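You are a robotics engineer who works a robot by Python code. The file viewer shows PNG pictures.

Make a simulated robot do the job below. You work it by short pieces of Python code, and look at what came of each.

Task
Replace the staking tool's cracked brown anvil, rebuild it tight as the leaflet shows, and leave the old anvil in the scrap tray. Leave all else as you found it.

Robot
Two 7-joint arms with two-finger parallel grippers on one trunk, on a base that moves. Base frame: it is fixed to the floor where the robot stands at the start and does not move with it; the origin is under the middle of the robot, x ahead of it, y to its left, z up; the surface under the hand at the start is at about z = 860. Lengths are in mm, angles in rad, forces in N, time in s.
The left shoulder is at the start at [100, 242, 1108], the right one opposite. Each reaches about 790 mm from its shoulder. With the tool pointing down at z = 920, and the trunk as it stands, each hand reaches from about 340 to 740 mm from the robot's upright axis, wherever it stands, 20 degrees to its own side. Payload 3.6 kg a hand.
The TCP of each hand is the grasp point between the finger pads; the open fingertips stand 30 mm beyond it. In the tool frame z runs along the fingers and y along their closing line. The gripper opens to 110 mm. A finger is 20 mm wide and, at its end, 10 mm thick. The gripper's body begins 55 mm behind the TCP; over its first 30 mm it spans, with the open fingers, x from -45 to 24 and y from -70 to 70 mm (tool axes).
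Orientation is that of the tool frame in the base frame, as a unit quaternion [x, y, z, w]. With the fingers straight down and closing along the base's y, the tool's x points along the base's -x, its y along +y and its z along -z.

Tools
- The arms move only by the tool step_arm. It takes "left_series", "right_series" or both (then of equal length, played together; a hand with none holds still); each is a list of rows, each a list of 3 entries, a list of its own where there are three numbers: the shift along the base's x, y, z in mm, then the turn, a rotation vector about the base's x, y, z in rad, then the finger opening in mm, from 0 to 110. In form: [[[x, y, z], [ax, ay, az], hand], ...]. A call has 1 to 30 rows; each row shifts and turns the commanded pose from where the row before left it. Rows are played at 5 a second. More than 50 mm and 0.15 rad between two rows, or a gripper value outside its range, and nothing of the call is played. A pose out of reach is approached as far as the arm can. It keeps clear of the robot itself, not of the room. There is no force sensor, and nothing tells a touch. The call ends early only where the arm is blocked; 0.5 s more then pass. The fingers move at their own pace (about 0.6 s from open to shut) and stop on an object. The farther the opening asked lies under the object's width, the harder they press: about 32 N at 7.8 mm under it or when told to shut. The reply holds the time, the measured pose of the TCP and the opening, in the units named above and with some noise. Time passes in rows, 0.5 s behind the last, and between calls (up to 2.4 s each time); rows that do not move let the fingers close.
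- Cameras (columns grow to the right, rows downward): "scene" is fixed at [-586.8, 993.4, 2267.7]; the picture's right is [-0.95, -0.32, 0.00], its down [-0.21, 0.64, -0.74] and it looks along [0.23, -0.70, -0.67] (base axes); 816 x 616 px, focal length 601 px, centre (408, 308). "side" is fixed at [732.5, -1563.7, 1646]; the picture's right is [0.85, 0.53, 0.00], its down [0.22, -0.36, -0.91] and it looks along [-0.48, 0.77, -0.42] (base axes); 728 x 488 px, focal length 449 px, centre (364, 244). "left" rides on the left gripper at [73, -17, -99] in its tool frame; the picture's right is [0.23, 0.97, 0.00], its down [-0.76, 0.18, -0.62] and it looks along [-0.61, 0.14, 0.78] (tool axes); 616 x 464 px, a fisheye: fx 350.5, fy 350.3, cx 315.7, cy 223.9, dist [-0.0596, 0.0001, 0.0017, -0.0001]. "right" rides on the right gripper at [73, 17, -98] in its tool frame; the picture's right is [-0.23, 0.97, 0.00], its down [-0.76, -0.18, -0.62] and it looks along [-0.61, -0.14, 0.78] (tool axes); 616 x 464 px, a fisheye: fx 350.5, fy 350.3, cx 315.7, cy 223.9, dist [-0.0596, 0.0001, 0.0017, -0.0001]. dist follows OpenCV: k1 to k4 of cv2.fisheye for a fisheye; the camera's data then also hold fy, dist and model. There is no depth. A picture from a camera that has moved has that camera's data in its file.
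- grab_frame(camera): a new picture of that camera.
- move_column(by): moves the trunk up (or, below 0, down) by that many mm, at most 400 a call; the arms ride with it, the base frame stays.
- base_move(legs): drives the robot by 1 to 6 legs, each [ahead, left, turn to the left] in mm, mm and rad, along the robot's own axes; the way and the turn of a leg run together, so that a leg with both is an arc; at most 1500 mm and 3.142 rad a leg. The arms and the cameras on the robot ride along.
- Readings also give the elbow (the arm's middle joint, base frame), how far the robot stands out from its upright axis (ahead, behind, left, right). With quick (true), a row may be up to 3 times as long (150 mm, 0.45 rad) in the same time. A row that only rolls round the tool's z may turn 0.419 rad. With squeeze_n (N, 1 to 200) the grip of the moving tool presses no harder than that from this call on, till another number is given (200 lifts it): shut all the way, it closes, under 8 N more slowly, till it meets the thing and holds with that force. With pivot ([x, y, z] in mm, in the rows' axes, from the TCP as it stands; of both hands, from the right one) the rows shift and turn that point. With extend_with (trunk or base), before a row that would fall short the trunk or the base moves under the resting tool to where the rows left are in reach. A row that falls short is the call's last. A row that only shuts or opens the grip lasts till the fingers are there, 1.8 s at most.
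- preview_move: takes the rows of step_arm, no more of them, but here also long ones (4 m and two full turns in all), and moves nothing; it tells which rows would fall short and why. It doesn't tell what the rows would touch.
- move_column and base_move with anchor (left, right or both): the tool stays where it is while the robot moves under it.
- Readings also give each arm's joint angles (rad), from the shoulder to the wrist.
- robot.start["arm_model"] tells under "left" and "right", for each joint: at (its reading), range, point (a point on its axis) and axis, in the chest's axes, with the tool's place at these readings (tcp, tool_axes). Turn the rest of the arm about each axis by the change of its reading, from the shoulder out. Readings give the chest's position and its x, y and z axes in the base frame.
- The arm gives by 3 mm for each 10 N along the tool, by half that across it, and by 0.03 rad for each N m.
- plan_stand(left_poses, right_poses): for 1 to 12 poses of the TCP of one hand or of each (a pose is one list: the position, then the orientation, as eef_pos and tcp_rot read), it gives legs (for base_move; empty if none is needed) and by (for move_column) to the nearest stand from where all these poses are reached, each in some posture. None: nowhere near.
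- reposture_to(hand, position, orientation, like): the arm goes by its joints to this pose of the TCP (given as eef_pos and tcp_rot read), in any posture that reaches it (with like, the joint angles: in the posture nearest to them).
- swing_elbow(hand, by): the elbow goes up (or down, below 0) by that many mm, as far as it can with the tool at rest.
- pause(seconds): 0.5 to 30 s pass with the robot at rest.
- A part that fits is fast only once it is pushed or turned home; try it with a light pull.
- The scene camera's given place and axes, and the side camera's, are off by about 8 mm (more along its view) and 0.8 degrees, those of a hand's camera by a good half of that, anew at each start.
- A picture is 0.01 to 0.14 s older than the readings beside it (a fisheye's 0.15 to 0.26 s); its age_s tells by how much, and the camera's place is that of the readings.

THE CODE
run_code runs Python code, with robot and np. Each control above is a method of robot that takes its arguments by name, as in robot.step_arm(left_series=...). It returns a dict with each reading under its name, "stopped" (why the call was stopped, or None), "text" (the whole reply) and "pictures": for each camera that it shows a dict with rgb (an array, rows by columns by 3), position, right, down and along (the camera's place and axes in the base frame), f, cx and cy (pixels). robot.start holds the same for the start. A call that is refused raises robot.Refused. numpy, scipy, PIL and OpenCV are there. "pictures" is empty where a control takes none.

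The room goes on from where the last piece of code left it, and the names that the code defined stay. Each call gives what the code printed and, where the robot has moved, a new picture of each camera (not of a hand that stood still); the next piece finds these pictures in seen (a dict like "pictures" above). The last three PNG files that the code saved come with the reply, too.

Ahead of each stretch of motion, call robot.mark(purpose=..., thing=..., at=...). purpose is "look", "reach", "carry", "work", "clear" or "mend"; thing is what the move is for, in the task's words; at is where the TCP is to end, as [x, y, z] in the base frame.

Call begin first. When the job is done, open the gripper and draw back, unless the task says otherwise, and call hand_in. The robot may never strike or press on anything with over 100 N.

Request:
begin()

```text
The code runs in /workdir/runs/start0.
t: 0.0
left_eef_pos: [465.7, 252.5, 1070.9]
left_tcp_rot: [0.001, 1.0, 0.0, 0.0]
left_finger_gap: 110.4
left_joint angles: [2.194, 0.927, -1.571, 1.899, 2.709, -2.244, 1.815]
left_elbow: [293.5, 474.6, 1189.3]
right_eef_pos: [456.1, -135.2, 1031.0]
right_tcp_rot: [0.0, 1.0, 0.0, -0.002]
right_finger_gap: 110.0
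right_joint angles: [2.278, 0.625, -1.778, 1.939, -1.756, 1.831, -2.457]
right_elbow: [339.7, -401.0, 1228.3]
trunk travel left (down, up): [-225.0, 538.0]
robot x, y, heading: [1.4, 5.8, -0.001]
stands out: [521.0, 272.0, 539.0, 467.0]
chest position: [80.8, 0.1, 1111.4]
chest axes: [[0.9747, 0.0, -0.2234], [0.0, 1.0, -0.0001], [0.2234, 0.0001, 0.9747]]
at 0 s; pictures: scene, right, left, side
```

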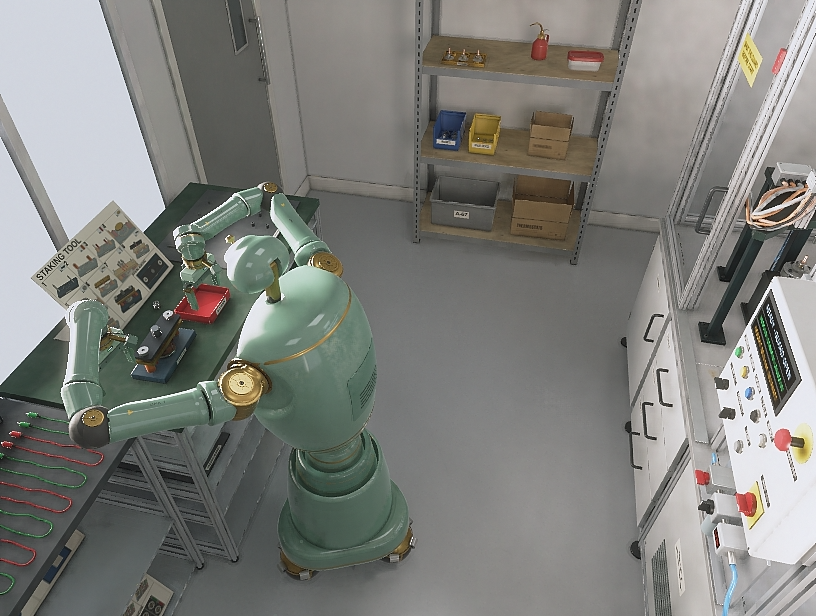

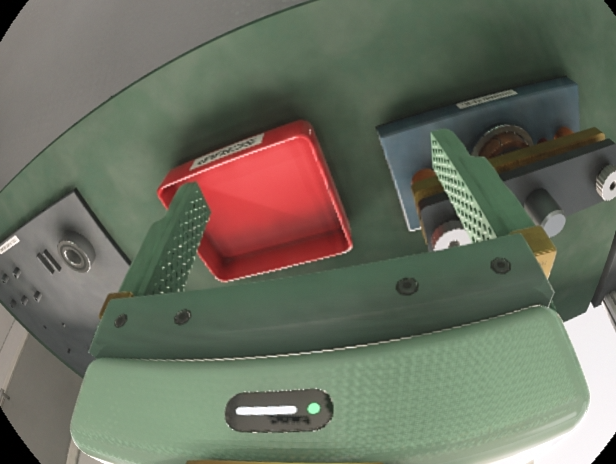

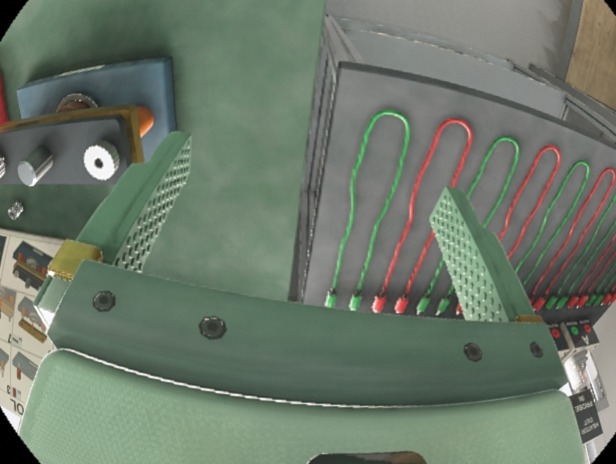

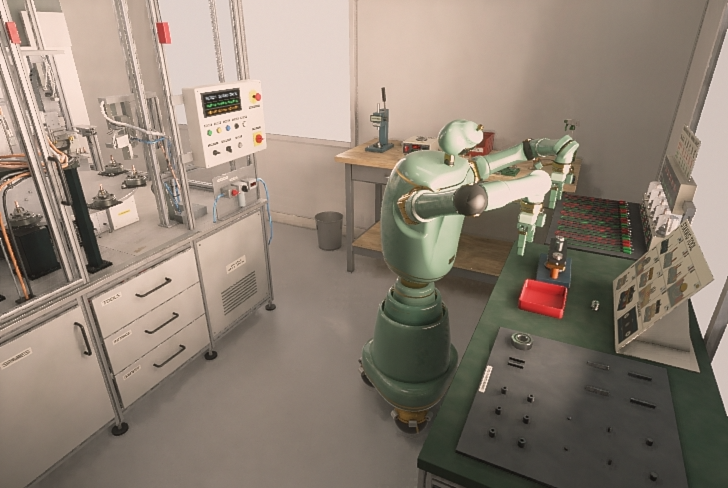

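```python
from PIL import Image
import cv2, os
print(os.getcwd())
print(robot.start.keys())
P=robot.start['pictures']
for k,v in P.items():
    print(k,{a:(b if a!='rgb' else b.shape) for a,b in v.items()})
def crop(p,box,s,name):
    im=Image.fromarray(np.asarray(p['rgb'],dtype=np.uint8)).crop(box)
    im=im.resize((int(im.width*s),int(im.height*s)),Image.BICUBIC); im.save(name)
crop(P['scene'],(20,190,250,400),5,'a.png')
crop(P['side'],(490,200,728,400),5,'b.png')
print(robot.start['arm_model'])
```

```text
/workdir/runs/start0
dict_keys(['stopped', 'text', 't', 'left_eef_pos', 'left_tcp_rot', 'left_finger_gap', 'left_joint angles', 'left_elbow', 'right_eef_pos', 'right_tcp_rot', 'right_finger_gap', 'right_joint angles', 'right_elbow', 'trunk travel left (down, up)', 'robot x, y, heading', 'stands out', 'chest position', 'chest axes', 'pictures', 'arm_model'])
scene {'position': array([-586.8,  993.4, 2267.7]), 'right': array([-0.9485, -0.3167,  0.    ]), 'down': array([-0.2137,  0.6401, -0.738 ]), 'along': array([ 0.2337, -0.7   , -0.6748]), 'f': 600.6, 'cx': 408.0, 'cy': 308.0, 'age_s': 0.116, 'rgb': (616, 816, 3)}
right {'position': array([ 382.9, -117.2, 1128.7]), 'right': array([ 0.2273,  0.9738, -0.0011]), 'down': array([ 0.7617, -0.1771,  0.6232]), 'along': array([ 0.6067, -0.1425, -0.7821]), 'f': 350.5, 'cx': 315.7, 'cy': 223.9, 'fy': 350.3, 'dist': array([-0.0596,  0.0001,  0.0017, -0.0001]), 'model': 'fisheye', 'age_s': 0.212, 'rgb': (464, 616, 3)}
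left {'position': array([ 393.9,  235.5, 1168.9]), 'right': array([-2.278e-01,  9.737e-01, -4.000e-04]), 'down': array([0.7607, 0.1783, 0.6241]), 'along': array([ 0.6077,  0.1418, -0.7814]), 'f': 350.5, 'cx': 315.7, 'cy': 223.9, 'fy': 350.3, 'dist': array([-0.0596,  0.0001,  0.0017, -0.0001]), 'model': 'fisheye', 'age_s': 0.228, 'rgb': (464, 616, 3)}
side {'position': array([  732.5, -1563.7,  1646. ]), 'right': array([0.8464, 0.5325, 0.    ]), 'down': array([ 0.2248, -0.3573, -0.9065]), 'along': array([-0.4827,  0.7673, -0.4221]), 'f': 449.1, 'cx': 364.0, 'cy': 244.0, 'age_s': 0.092, 'rgb': (488, 728, 3)}
{'left': {'at': [2.19318, 0.92712, -1.57045, 1.89909, 2.70962, -2.24502, 1.81497], 'range': [[-1.15192, 2.96706], [-0.40143, 2.56563], [-2.56563, 2.56563], [0.03491, 2.51327], [-2.86234, 2.86234], [-2.86234, 2.86234], [-3.00197, 3.00197]], 'point': [[19.3, 173.6, 0.2], [19.3, 241.7, 0.2], [64.9, 316.5, 32.9], [190.3, 473.7, 123.0], [252.0, 414.0, 167.4], [341.6, 252.2, 231.9], [353.9, 252.2, 178.2]], 'axis': [[0.0, -1.0, -0.0001], [-0.5834, 0.0, 0.8122], [-0.4874, -0.7998, -0.3502], [0.5836, -0.0001, -0.812], [-0.4576, 0.8261, -0.329], [-0.931, 0.209, 0.2992], [-0.2239, 0.0003, 0.9746]], 'slides': [False, False, False, False, False, False, False], 'tcp': [384.2, 252.2, 46.7], 'tool_axes': [[-0.9746, -0.0007, -0.2239], [-0.0006, 1.0, -0.0005], [0.2239, -0.0003, -0.9746]]}, 'right': {'at': [2.27731, 0.62448, -1.77797, 1.93836, -1.75615, 1.83085, -2.4569], 'range': [[-1.15192, 2.96706], [-0.40143, 2.56563], [-2.56563, 2.56563], [0.03491, 2.51327], [-2.86234, 2.86234], [-2.86234, 2.86234], [-3.00197, 3.00197]], 'point': [[19.3, -173.7, 0.1], [19.3, -241.8, 0.1], [77.0, -296.5, 49.5], [228.3, -401.0, 170.9], [279.5, -321.0, 188.5], [340.0, -134.7, 190.8], [352.3, -134.7, 137.2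]], 'axis': [[0.0, -1.0, -0.0001], [0.6497, 0.0, -0.7602], [0.6168, -0.5846, 0.5271], [-0.5444, 0.1669, 0.8221], [0.3089, 0.951, 0.0116], [-0.4224, 0.6706, -0.6099], [0.223, -0.0003, -0.9748]], 'slides': [False, False, False, False, False, False, False], 'tcp': [382.4, -134.8, 5.6], 'tool_axes': [[-0.9748, -0.0001, -0.223], [0.0, 1.0, -0.0003], [0.223, -0.0003, -0.9748]]}}
at 0 s; pictures: a.png, b.png
```

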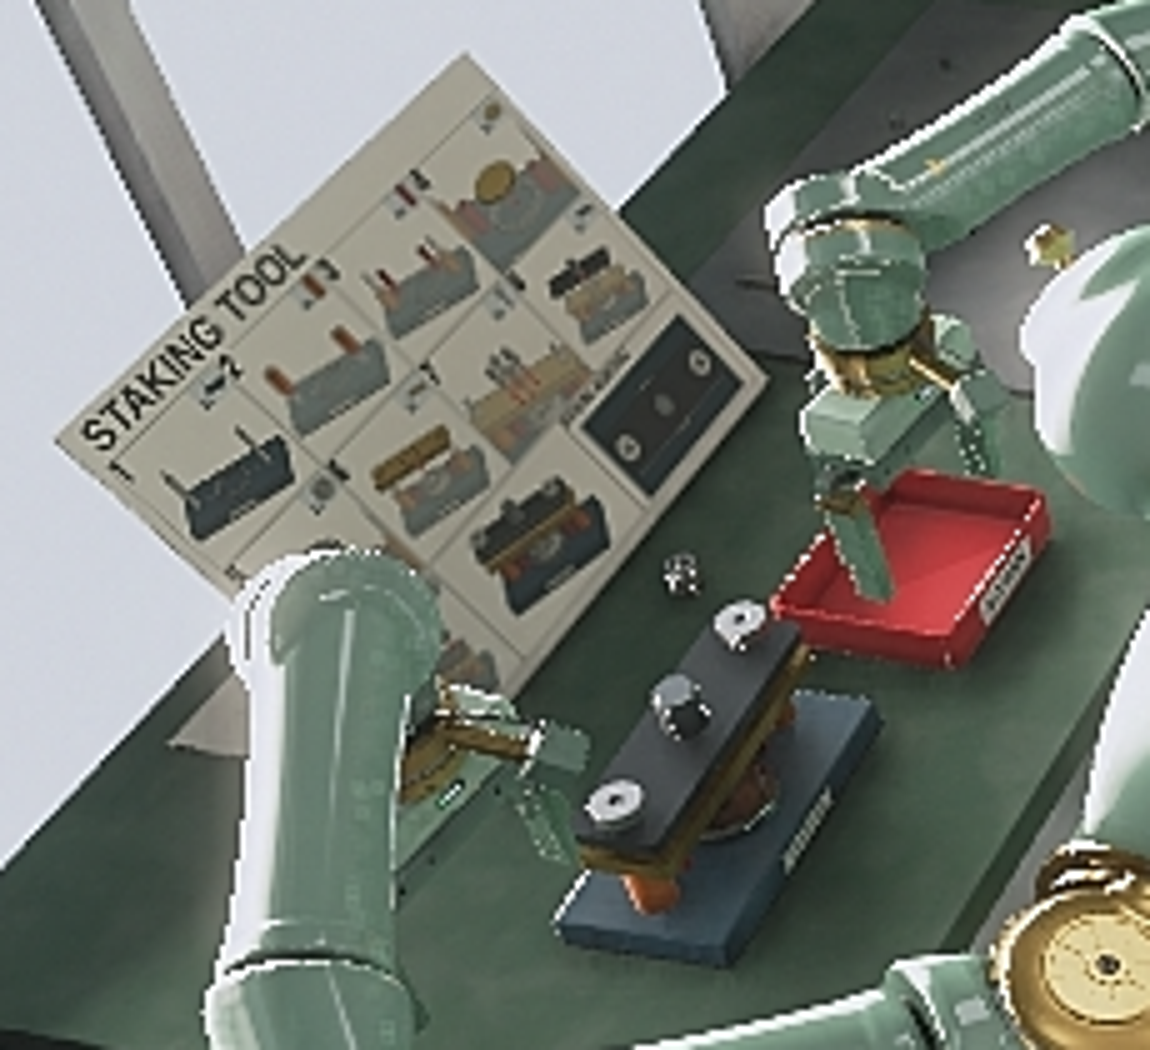

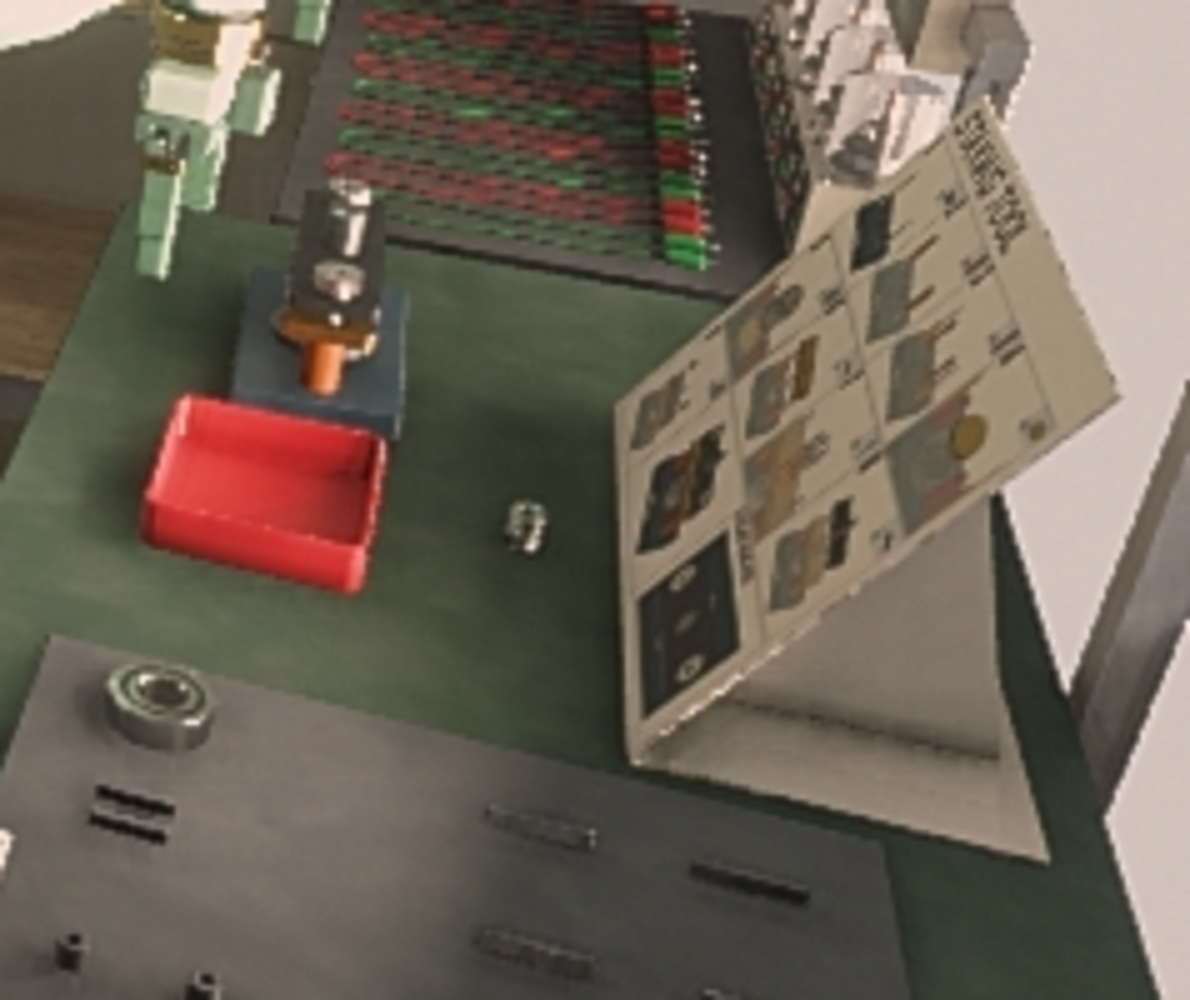

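```python
from scipy.spatial.transform import Rotation as Rot
def ray(p,u,v):
    x=(u-p['cx'])/p['f']; y=(v-p['cy'])/p.get('fy',p['f'])
    if p.get('model')=='fisheye':
        td=np.hypot(x,y); k=p['dist']; t=td
        for _ in range(30):
            t=t-(t*(1+k[0]*t**2+k[1]*t**4+k[2]*t**6+k[3]*t**8)-td)/(1+3*k[0]*t**2+5*k[1]*t**4+7*k[2]*t**6+9*k[3]*t**8)
        s=np.sin(t)/max(td,1e-9); d=np.array([x*s,y*s,np.cos(t)])
    else:
        d=np.array([x,y,1.]); d/=np.linalg.norm(d)
    return d[0]*np.array(p['right'])+d[1]*np.array(p['down'])+d[2]*np.array(p['along'])
def proj(p,X):
    X=np.asarray(X,float)-p['position']
    x=X@p['right'];y=X@p['down'];z=X@p['along']
    if p.get('model')=='fisheye':
        r=np.hypot(x,y); t=np.arctan2(r,z);k=p['dist']
        td=t*(1+k[0]*t**2+k[1]*t**4+k[2]*t**6+k[3]*t**8); s=td/np.maximum(r,1e-9)
        return np.stack([p['cx']+p['f']*x*s,p['cy']+p['fy']*y*s],-1)
    return np.stack([p['cx']+p['f']*x/z,p['cy']+p['f']*y/z],-1)
def onz(p,u,v,z):
    d=ray(p,u,v); return p['position']+d*(z-p['position'][2])/d[2]
def tri(obs):
    A=np.zeros((3,3));b=np.zeros(3)
    for p,u,v in obs:
        d=ray(p,u,v);M=np.eye(3)-np.outer(d,d);A+=M;b+=M@p['position']
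    X=np.linalg.solve(A,b)
    return X,[np.round(proj(p,X)-[u,v],1) for p,u,v in obs]
def avg(cam,n=8):
    fr=[robot.grab_frame(camera=cam)['pictures'][cam] for _ in range(n)]
    p=dict(fr[-1]); p['rgb']=np.mean([f['rgb'].astype(float) for f in fr],0).round().astype(np.uint8)
    for k in ['position','right','down','along']: p[k]=np.mean([f[k] for f in fr],0)
    return p
S0=avg('scene'); D0=avg('side'); L0=avg('left'); R0=avg('right')
src=np.float32([[20+53/5,190+440/5],[20+465/5,190+52/5],[20+770/5,190+378/5]])
for a,b in [((20+53/5,190+440/5),(490+987/5,200+97/5)),((20+465/5,190+52/5),(490+1122/5,200+398/5)),((20+770/5,190+378/5),(490+633/5,200+767/5)),((20+681/5,190+573/5),(490+527/5,200+525/5)),((20+741/5,190+620/5),(490+338/5,200+275/5)),((20+614/5,190+800/5),(490+348/5,200+190/5))]:
    print(tri([(S0,*a),(D0,*b)]))
crop(L0,(0,30,220,420),3,'a.png'); crop(R0,(350,50,616,300),4,'b.png')
```

```text
(array([ 894.0035504 ,   50.916515  , 1136.66981838]), [array([1.9, 1.1]), array([ 1.8, -1.1])])
(array([ 937.55451003, -372.46884384, 1140.47998212]), [array([1.4, 0.9]), array([ 2.4, -1.2])])
(array([ 790.82820192, -393.27195194,  878.87068351]), [array([0.3, 0.1]), array([ 0.5, -0.2])])
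(array([ 711.76874177, -180.65700698,  888.20595862]), [array([0.6, 0.2]), array([ 0.7, -0.3])])
(array([564.66166381, -78.12330629, 978.85199767]), [array([0.4, 0.1]), array([ 0.4, -0.2])])
(array([543.02428459,  77.80349761, 977.19143379]), [array([0.8, 0.2]), array([ 0.7, -0.3])])
at 0 s; pictures: a.png, b.png
```

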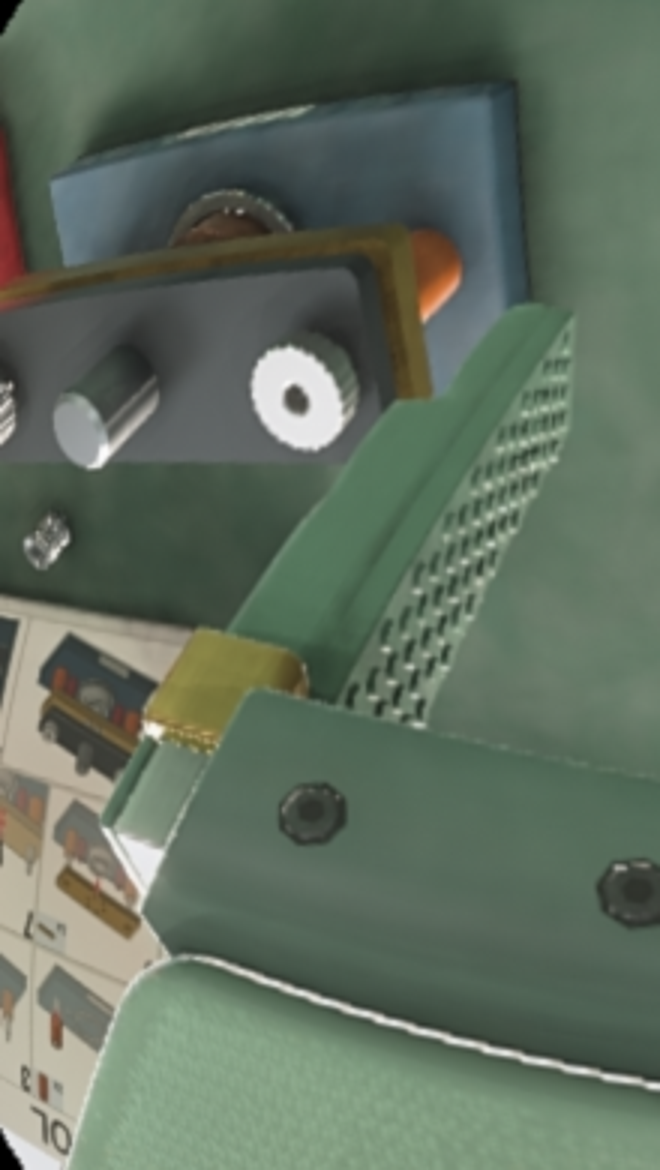

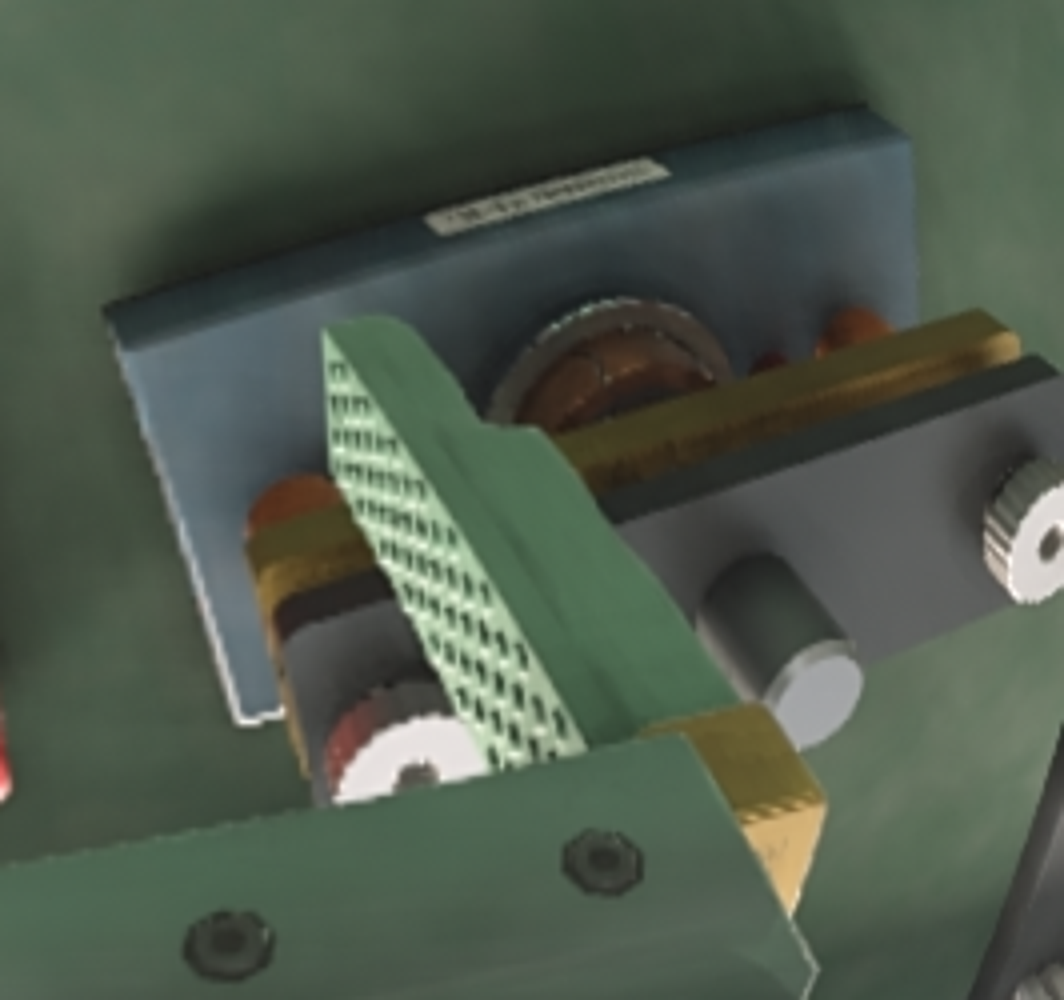

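```python
TL=np.array([894.0,50.9,1136.7]);TR=np.array([937.6,-372.5,1140.5]);BR=np.array([790.8,-393.3,878.9])
def rect(p,O,ex,ey,W,H,s,name=None,off=(0,0)):
    xs,ys=np.meshgrid(np.arange(int(W*s))/s,np.arange(int(H*s))/s)
    X=O+xs[...,None]*ex+ys[...,None]*ey
    uv=(proj(p,X)+off).astype(np.float32)
    im=cv2.remap(p['rgb'],uv[...,0],uv[...,1],cv2.INTER_CUBIC)
    if name: Image.fromarray(im).save(name)
    return im
ex=(TR-TL);W=np.linalg.norm(ex);ex/=W;ey=BR-TR;H=np.linalg.norm(ey);ey/=H;print(W,H,ex@ey)
rect(S0,TL-10*ex-10*ey,ex,ey,W+20,H+20,3,'a.png');rect(D0,TL-10*ex-10*ey,ex,ey,W+20,H+20,3,'b.png');
```

```text
425.6559173792842 300.69492845739853 0.011033139954541754
at 0 s; pictures: a.png, b.png
```

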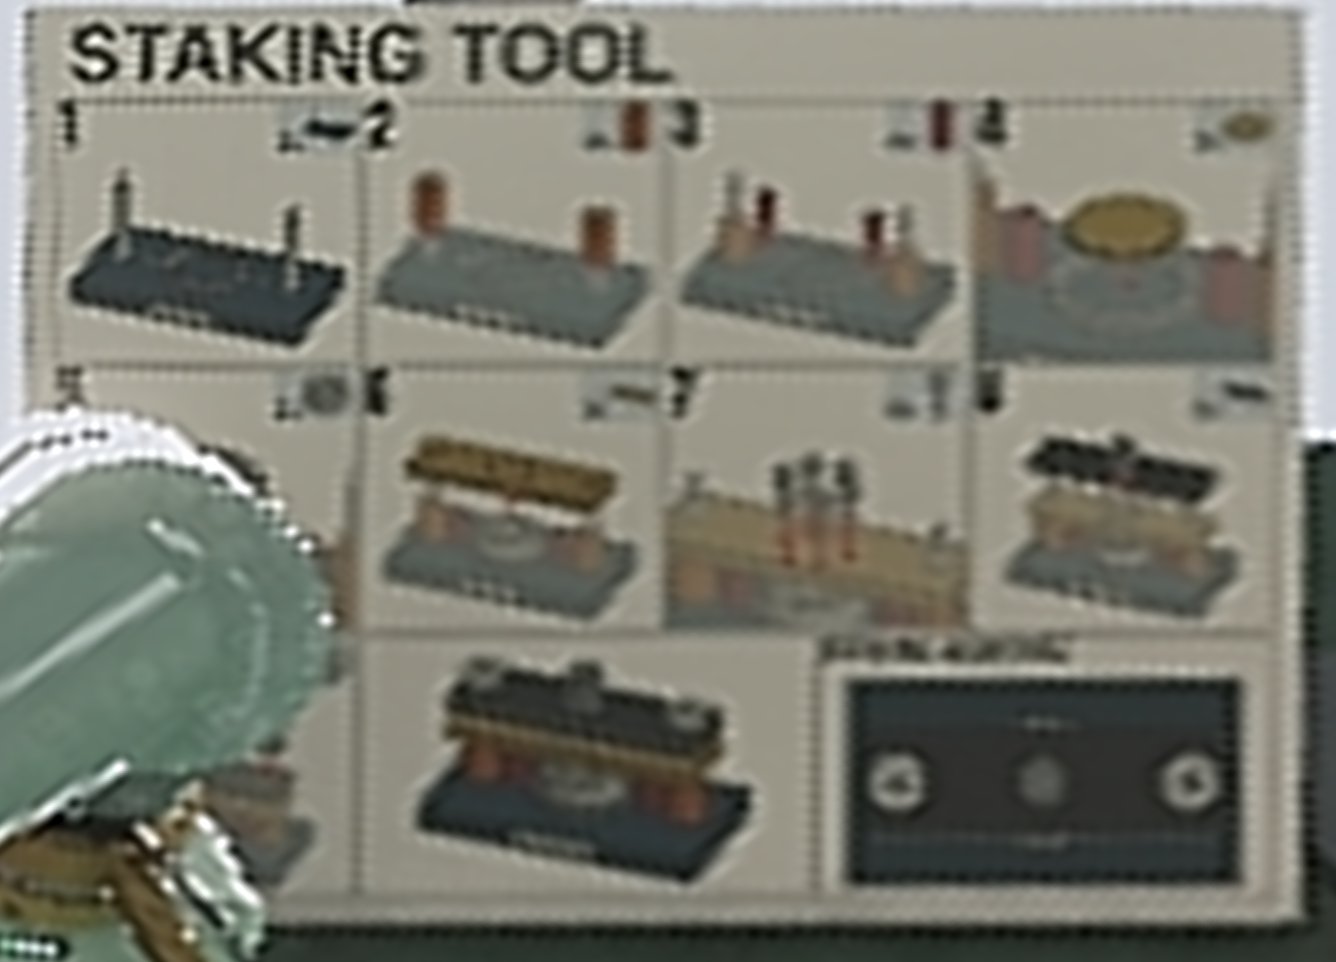

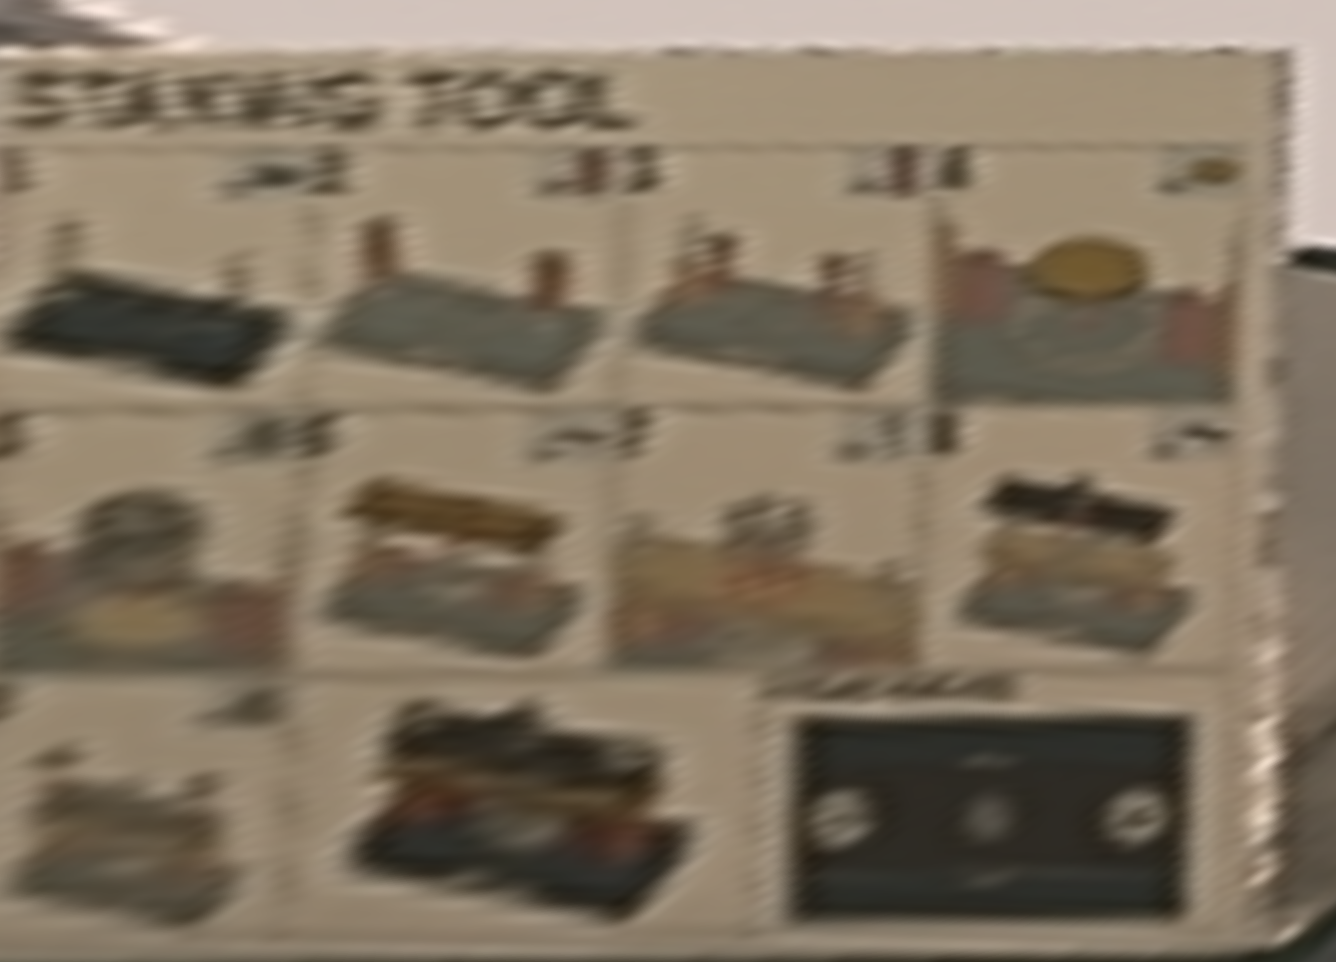

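```python
crop(S0,(410,10,630,260),5,'a.png'); crop(R0,(0,170,160,380),5,'b.png'); crop(D0,(430,290,728,488),4,'c.png')
print(onz(D0,521,343,870), onz(R0,76,254,875))
```

```text
[ 561.24469097 -472.32081738  870.        ] [ 558.48069342 -469.78749287  875.        ]
at 0 s; pictures: a.png, b.png, c.png
```

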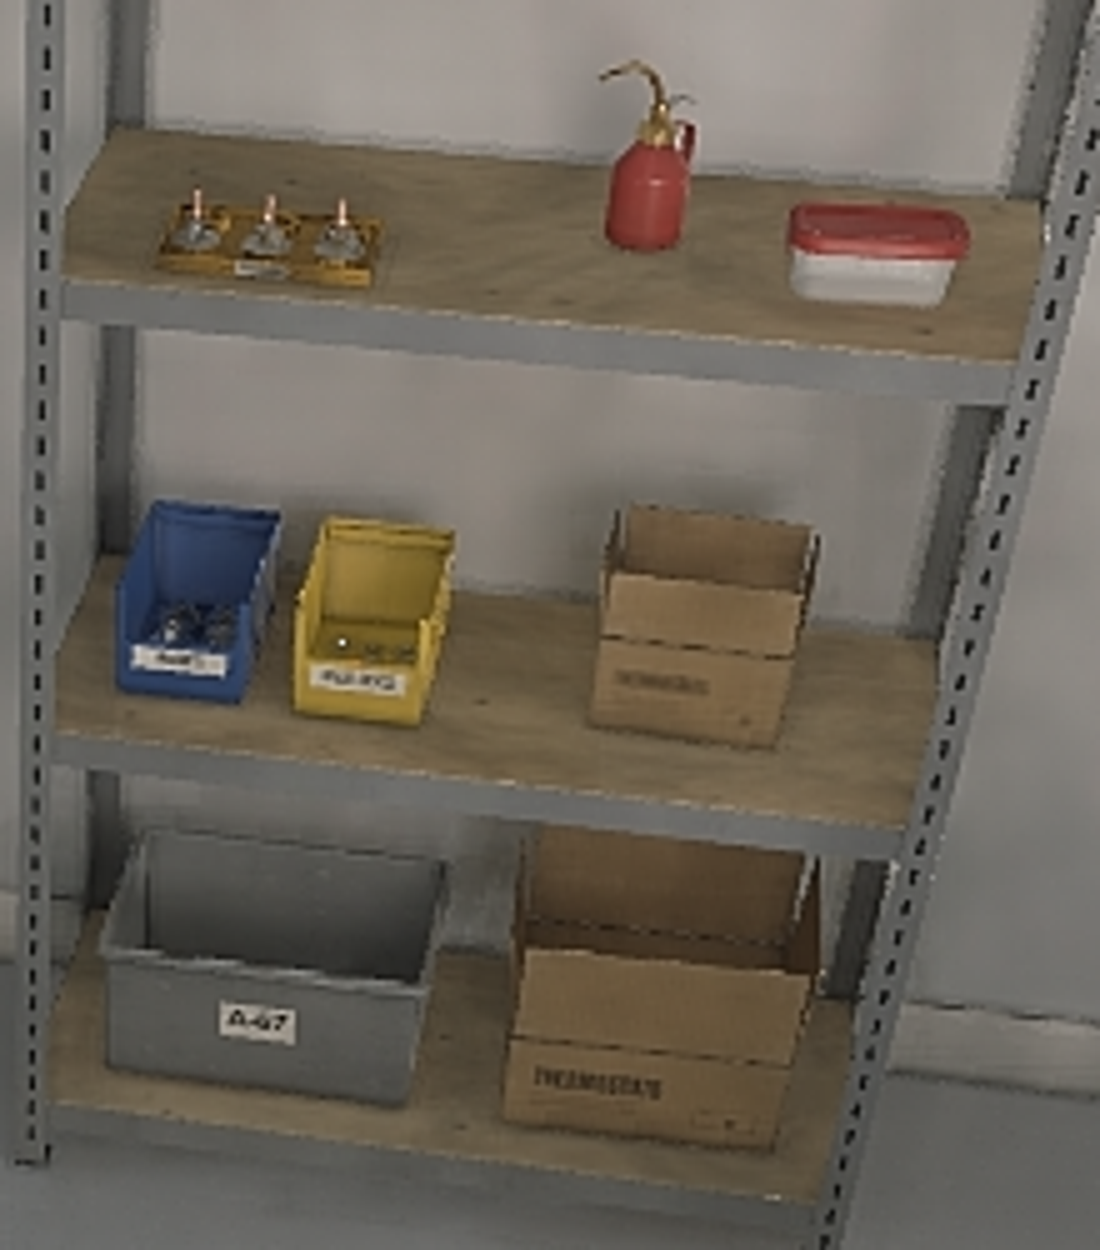

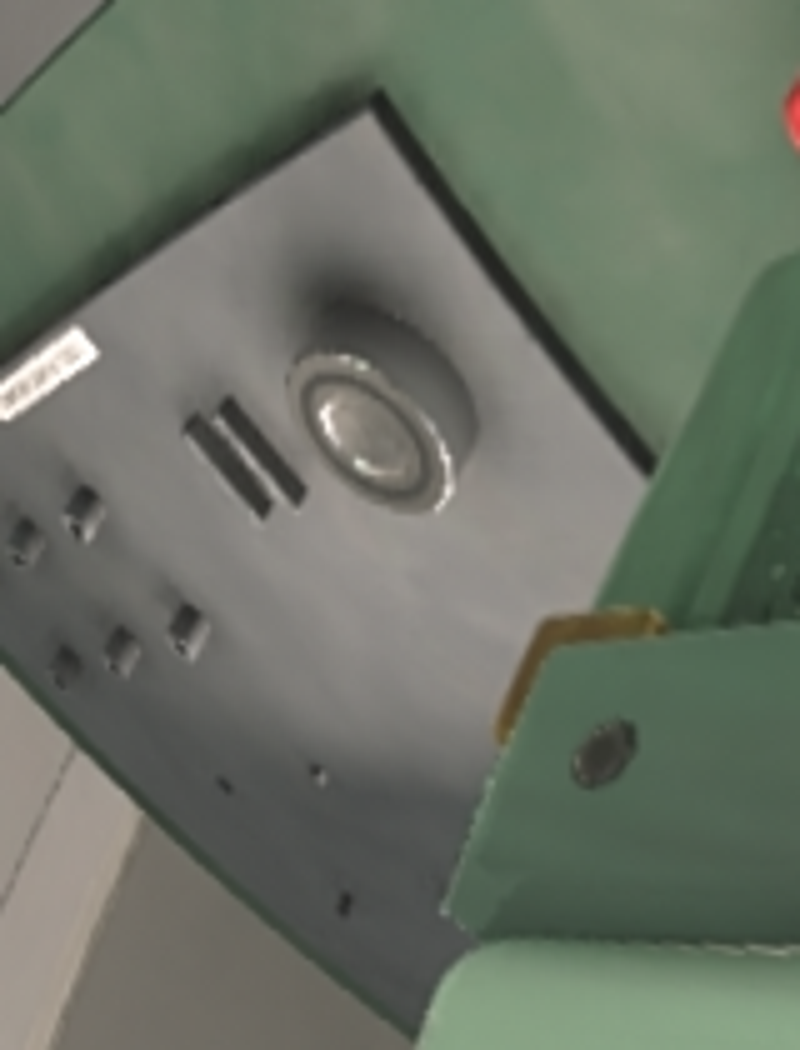

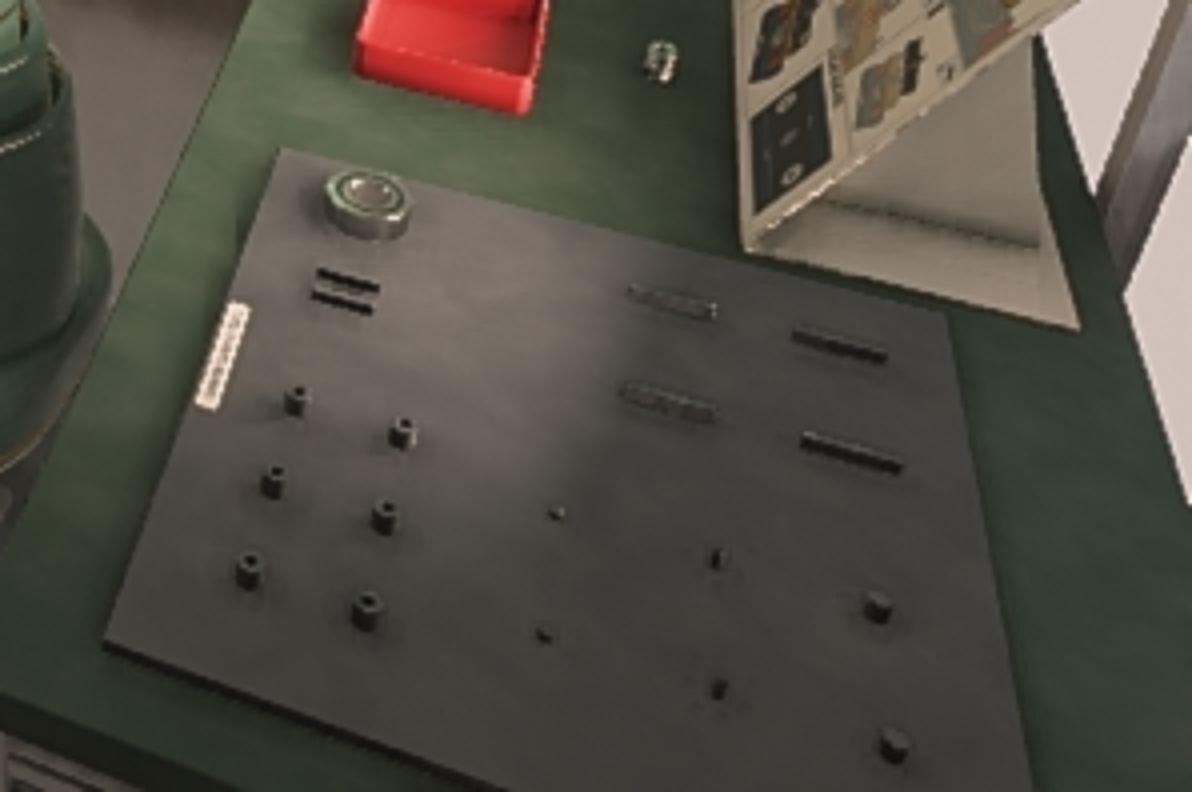

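```python
from PIL import ImageDraw
def view(p,box,s,name,pts=None,gamma=1.0,step=20):
    x0,y0,x1,y1=box
    a=np.asarray(p['rgb'],dtype=np.uint8)
    if gamma!=1: a=(255*(a/255.)**gamma).astype(np.uint8)
    im=Image.fromarray(a).crop(box); im=im.resize((int(im.width*s),int(im.height*s)),Image.BICUBIC)
    d=ImageDraw.Draw(im)
    for x in range((x0//step+1)*step,x1,step):
        X=(x-x0+.5)*s; d.line([X,0,X,8],fill=(255,255,0)); d.text((X+2,8),str(x),fill=(255,255,0))
    for y in range((y0//step+1)*step,y1,step):
        Y=(y-y0+.5)*s; d.line([0,Y,8,Y],fill=(255,255,0)); d.text((10,Y-4),str(y),fill=(255,255,0))
    if pts is not None:
        for q in np.reshape(pts,(-1,2)):
            X=(q[0]-x0+.5)*s;Y=(q[1]-y0+.5)*s; d.ellipse([X-1.5,Y-1.5,X+1.5,Y+1.5],fill=(255,0,255))
    im.save(name)
def px(box,s,X,Y): return (box[0]+X/s-.5, box[1]+Y/s-.5)
view(L0,(0,45,200,230),6,'a.png',gamma=.8); view(R0,(366,65,616,265),5,'b.png',gamma=.8); view(D0,(505,225,615,325),10,'c.png',gamma=.7,step=10)
```

```text
at 0 s; pictures: a.png, b.png, c.png
```

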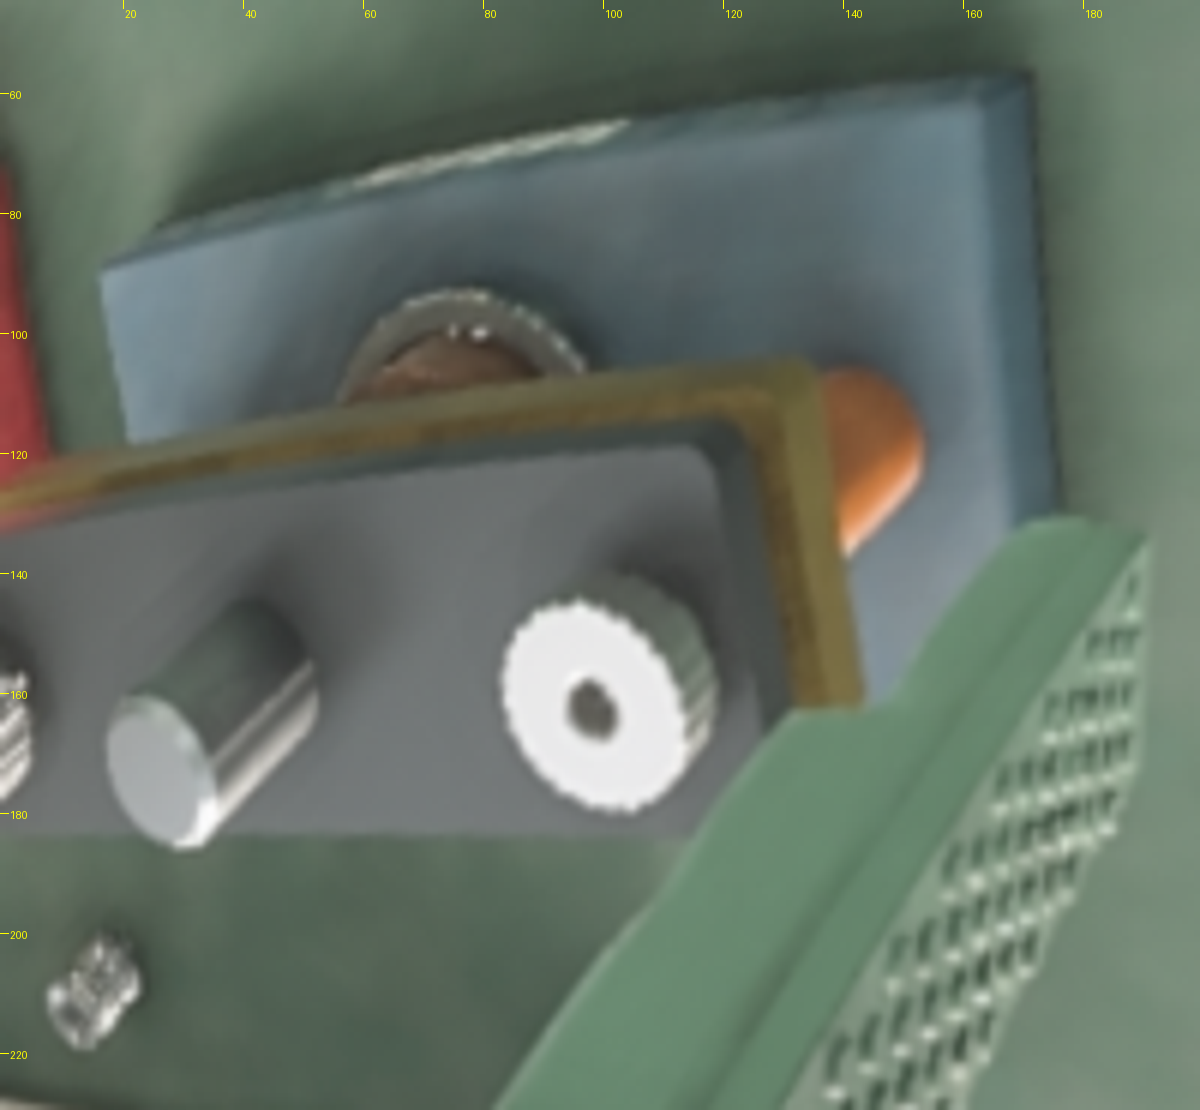

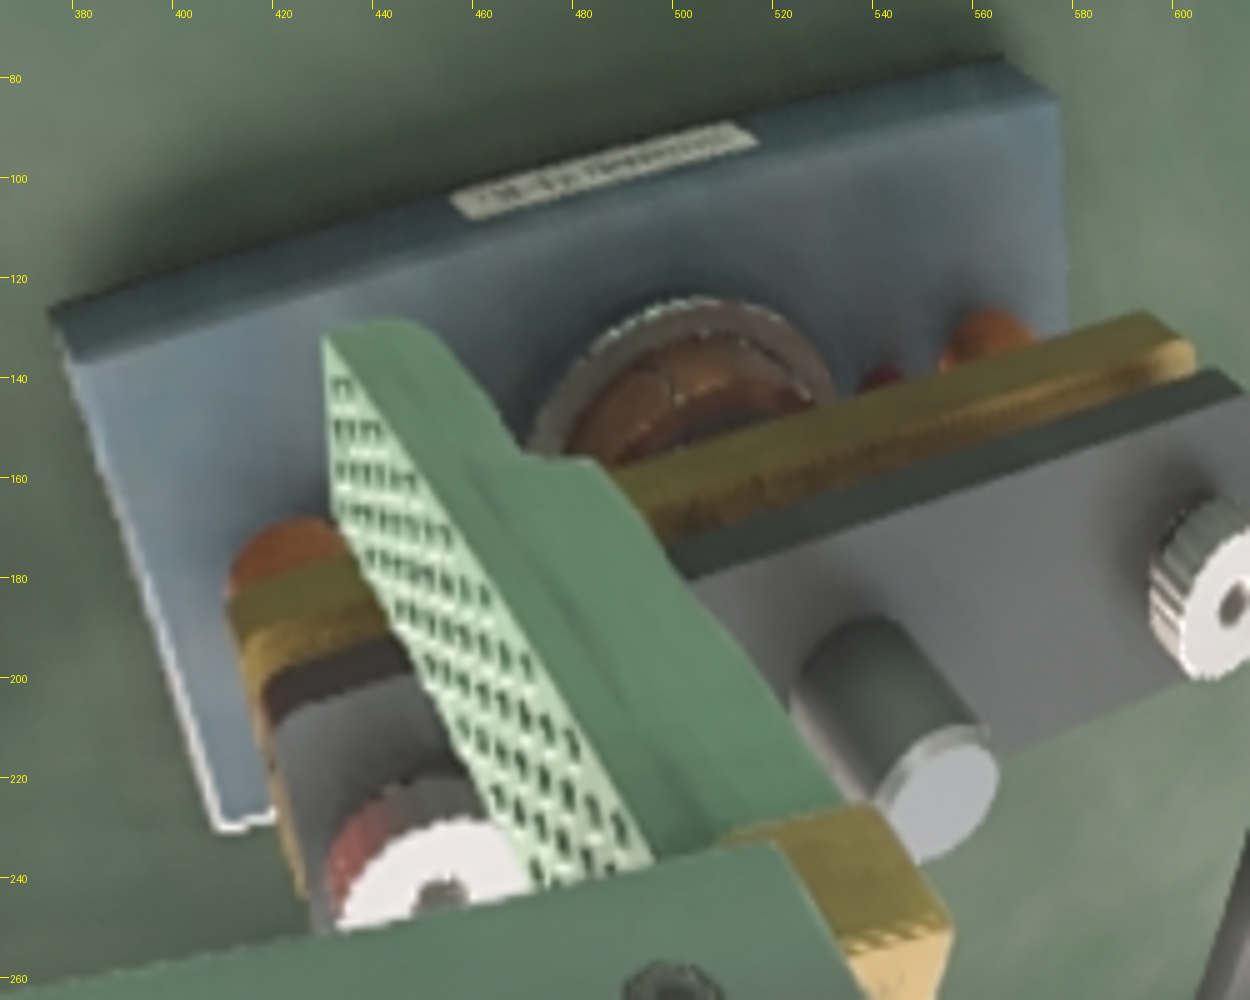

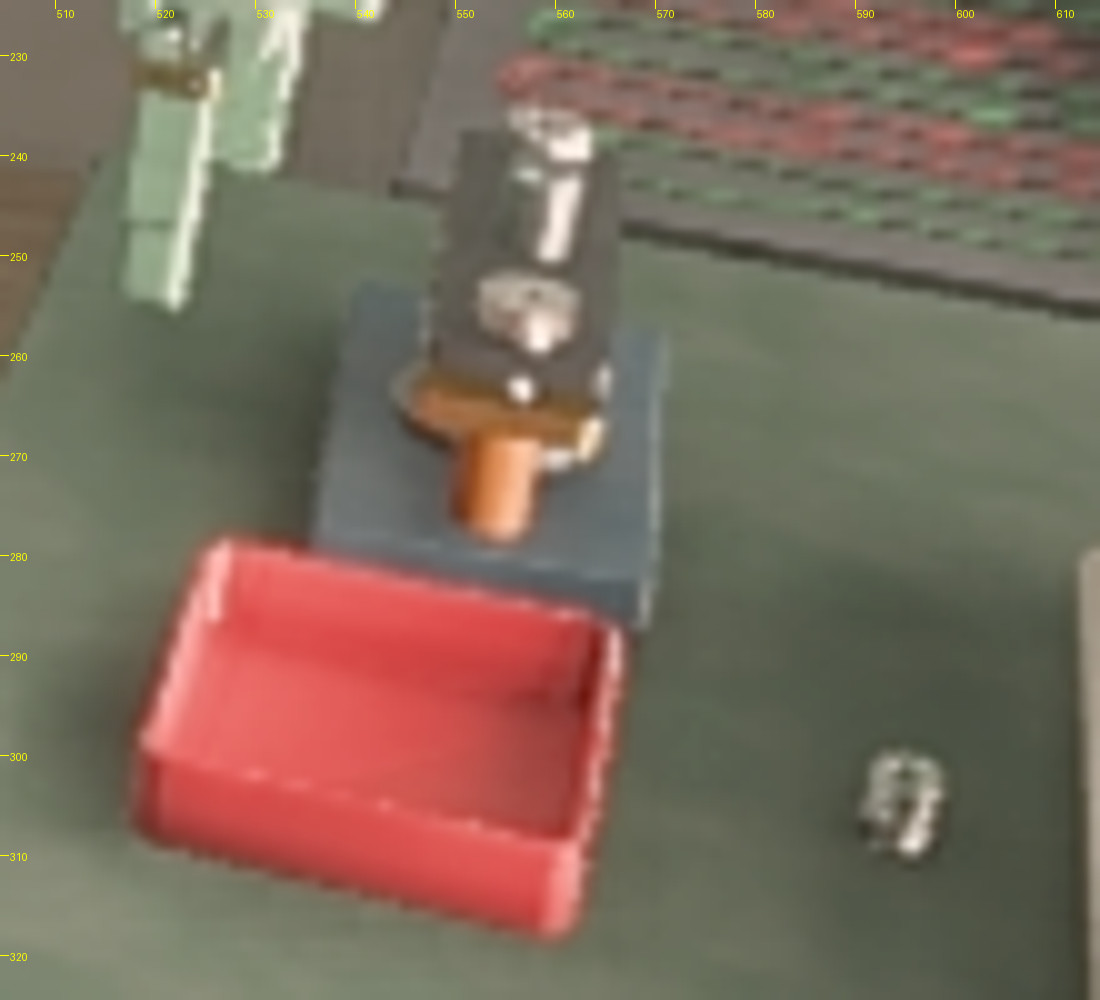

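```python
bl=(0,45,200,230); br=(366,65,616,265)
F={'nutL':[(L0,*px(bl,6,593,707)),(R0,*px(br,5,1233,602))],
'knob':[(L0,*px(bl,6,157,778)),(R0,*px(br,5,941,800))],
'bFLtop':[(L0,*px(bl,6,978,101)),(R0,*px(br,5,1058,97))],
'bFLbot':[(L0,*px(bl,6,1031,71)),(R0,*px(br,5,1005,55))],
'bFRtop':[(L0,*px(bl,6,99,270)),(R0,*px(br,5,73,364))],
'tpFL':[(L0,*px(bl,6,712,443)),(R0,*px(br,5,1262,388))],
'ringfront':[(L0,*px(bl,6,455,290)),(R0,*px(br,5,660,301))],
}
for k,o in F.items(): 
    X,r=tri(o);print(k,X.round(1),r)
print('nutR',onz(R0,*px(br,5,440,897),972))
def toolframe(r,h): return np.array(r[h+'_eef_pos']),Rot.from_quat(r[h+'_tcp_rot']).as_matrix()
for h,p,n in (('left',L0,'a.png'),('right',R0,'b.png')):
    t,R=toolframe(robot.start,h)
    print(h,R.T@(p['position']-t))
    pts=[t+R@np.array([x,y,z]) for x in(-10,10) for y in(-55,55) for z in(30,20,10,0,-10,-20)]
    view(p,(80,100,560,300),2.8,n,pts=proj(p,np.array(pts)))
```

```text
nutL [532.4  93.1 959.3] [array([ 0.8, -3.1]), array([0.3, 3.1])]
knob [542.7  15.6 977. ] [array([ 1. , -3.7]), array([0.4, 4.6])]
bFLtop [474.8 111.3 870.4] [array([-0.2,  0.8]), array([-0.1, -0.8])]
bFLbot [473.5 112.4 850.7] [array([-0. ,  0.1]), array([-0.1, -0.1])]
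bFRtop [503.9 -93.8 879.3] [array([ 0.2, -0.6]), array([-0. ,  0.8])]
tpFL [500.8 105.8 944.1] [array([ 0.5, -1.8]), array([0.1, 1.7])]
ringfront [508.   10.6 878.8] [array([ 0.2, -0.6]), array([-0. ,  0.7])]
nutR [540.43112024 -63.44561436 972.        ]
left [ 71.76585643 -17.14356586 -98.        ]
right [ 73.59021284  18.         -97.40641957]
at 0 s; pictures: a.png, b.png
```

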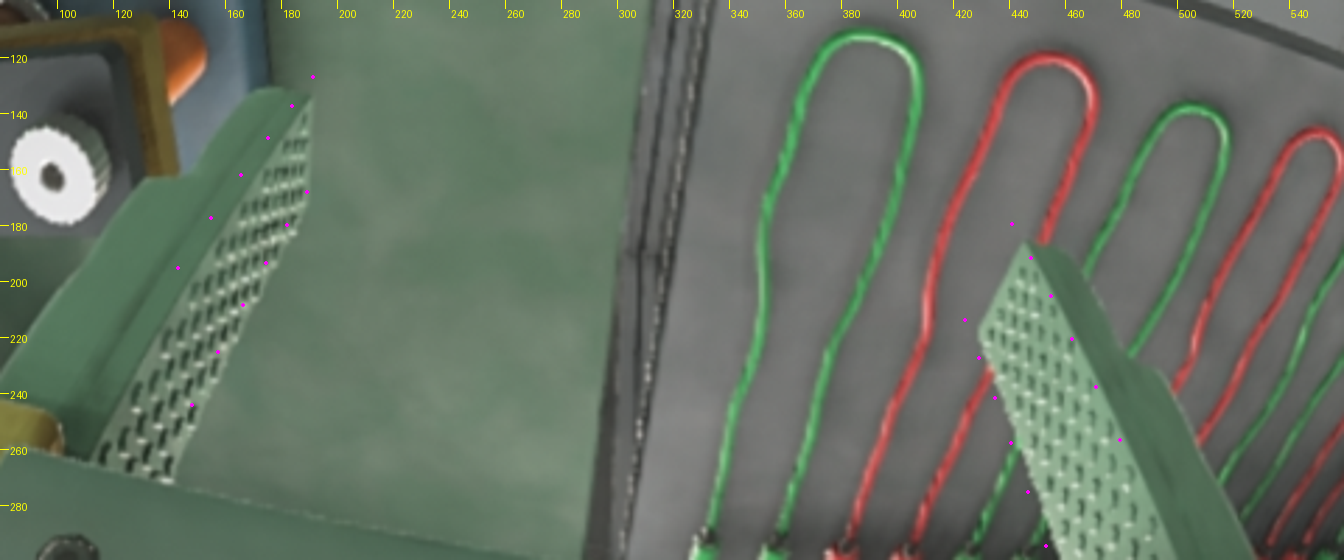

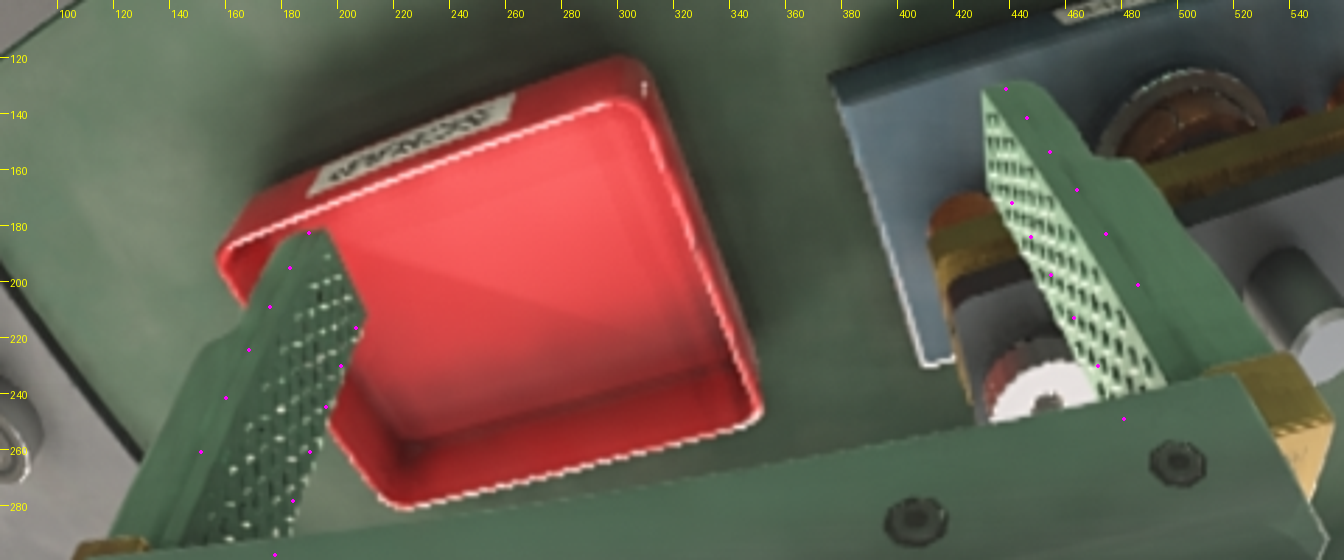

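```python
view(L0,(60,110,560,380),3,'a.png',gamma=.8); view(R0,(80,110,580,380),3,'b.png',gamma=.8); view(S0,(120,275,240,395),10,'c.png',gamma=.7,step=10)
```

```text
at 0 s; pictures: a.png, b.png, c.png
```

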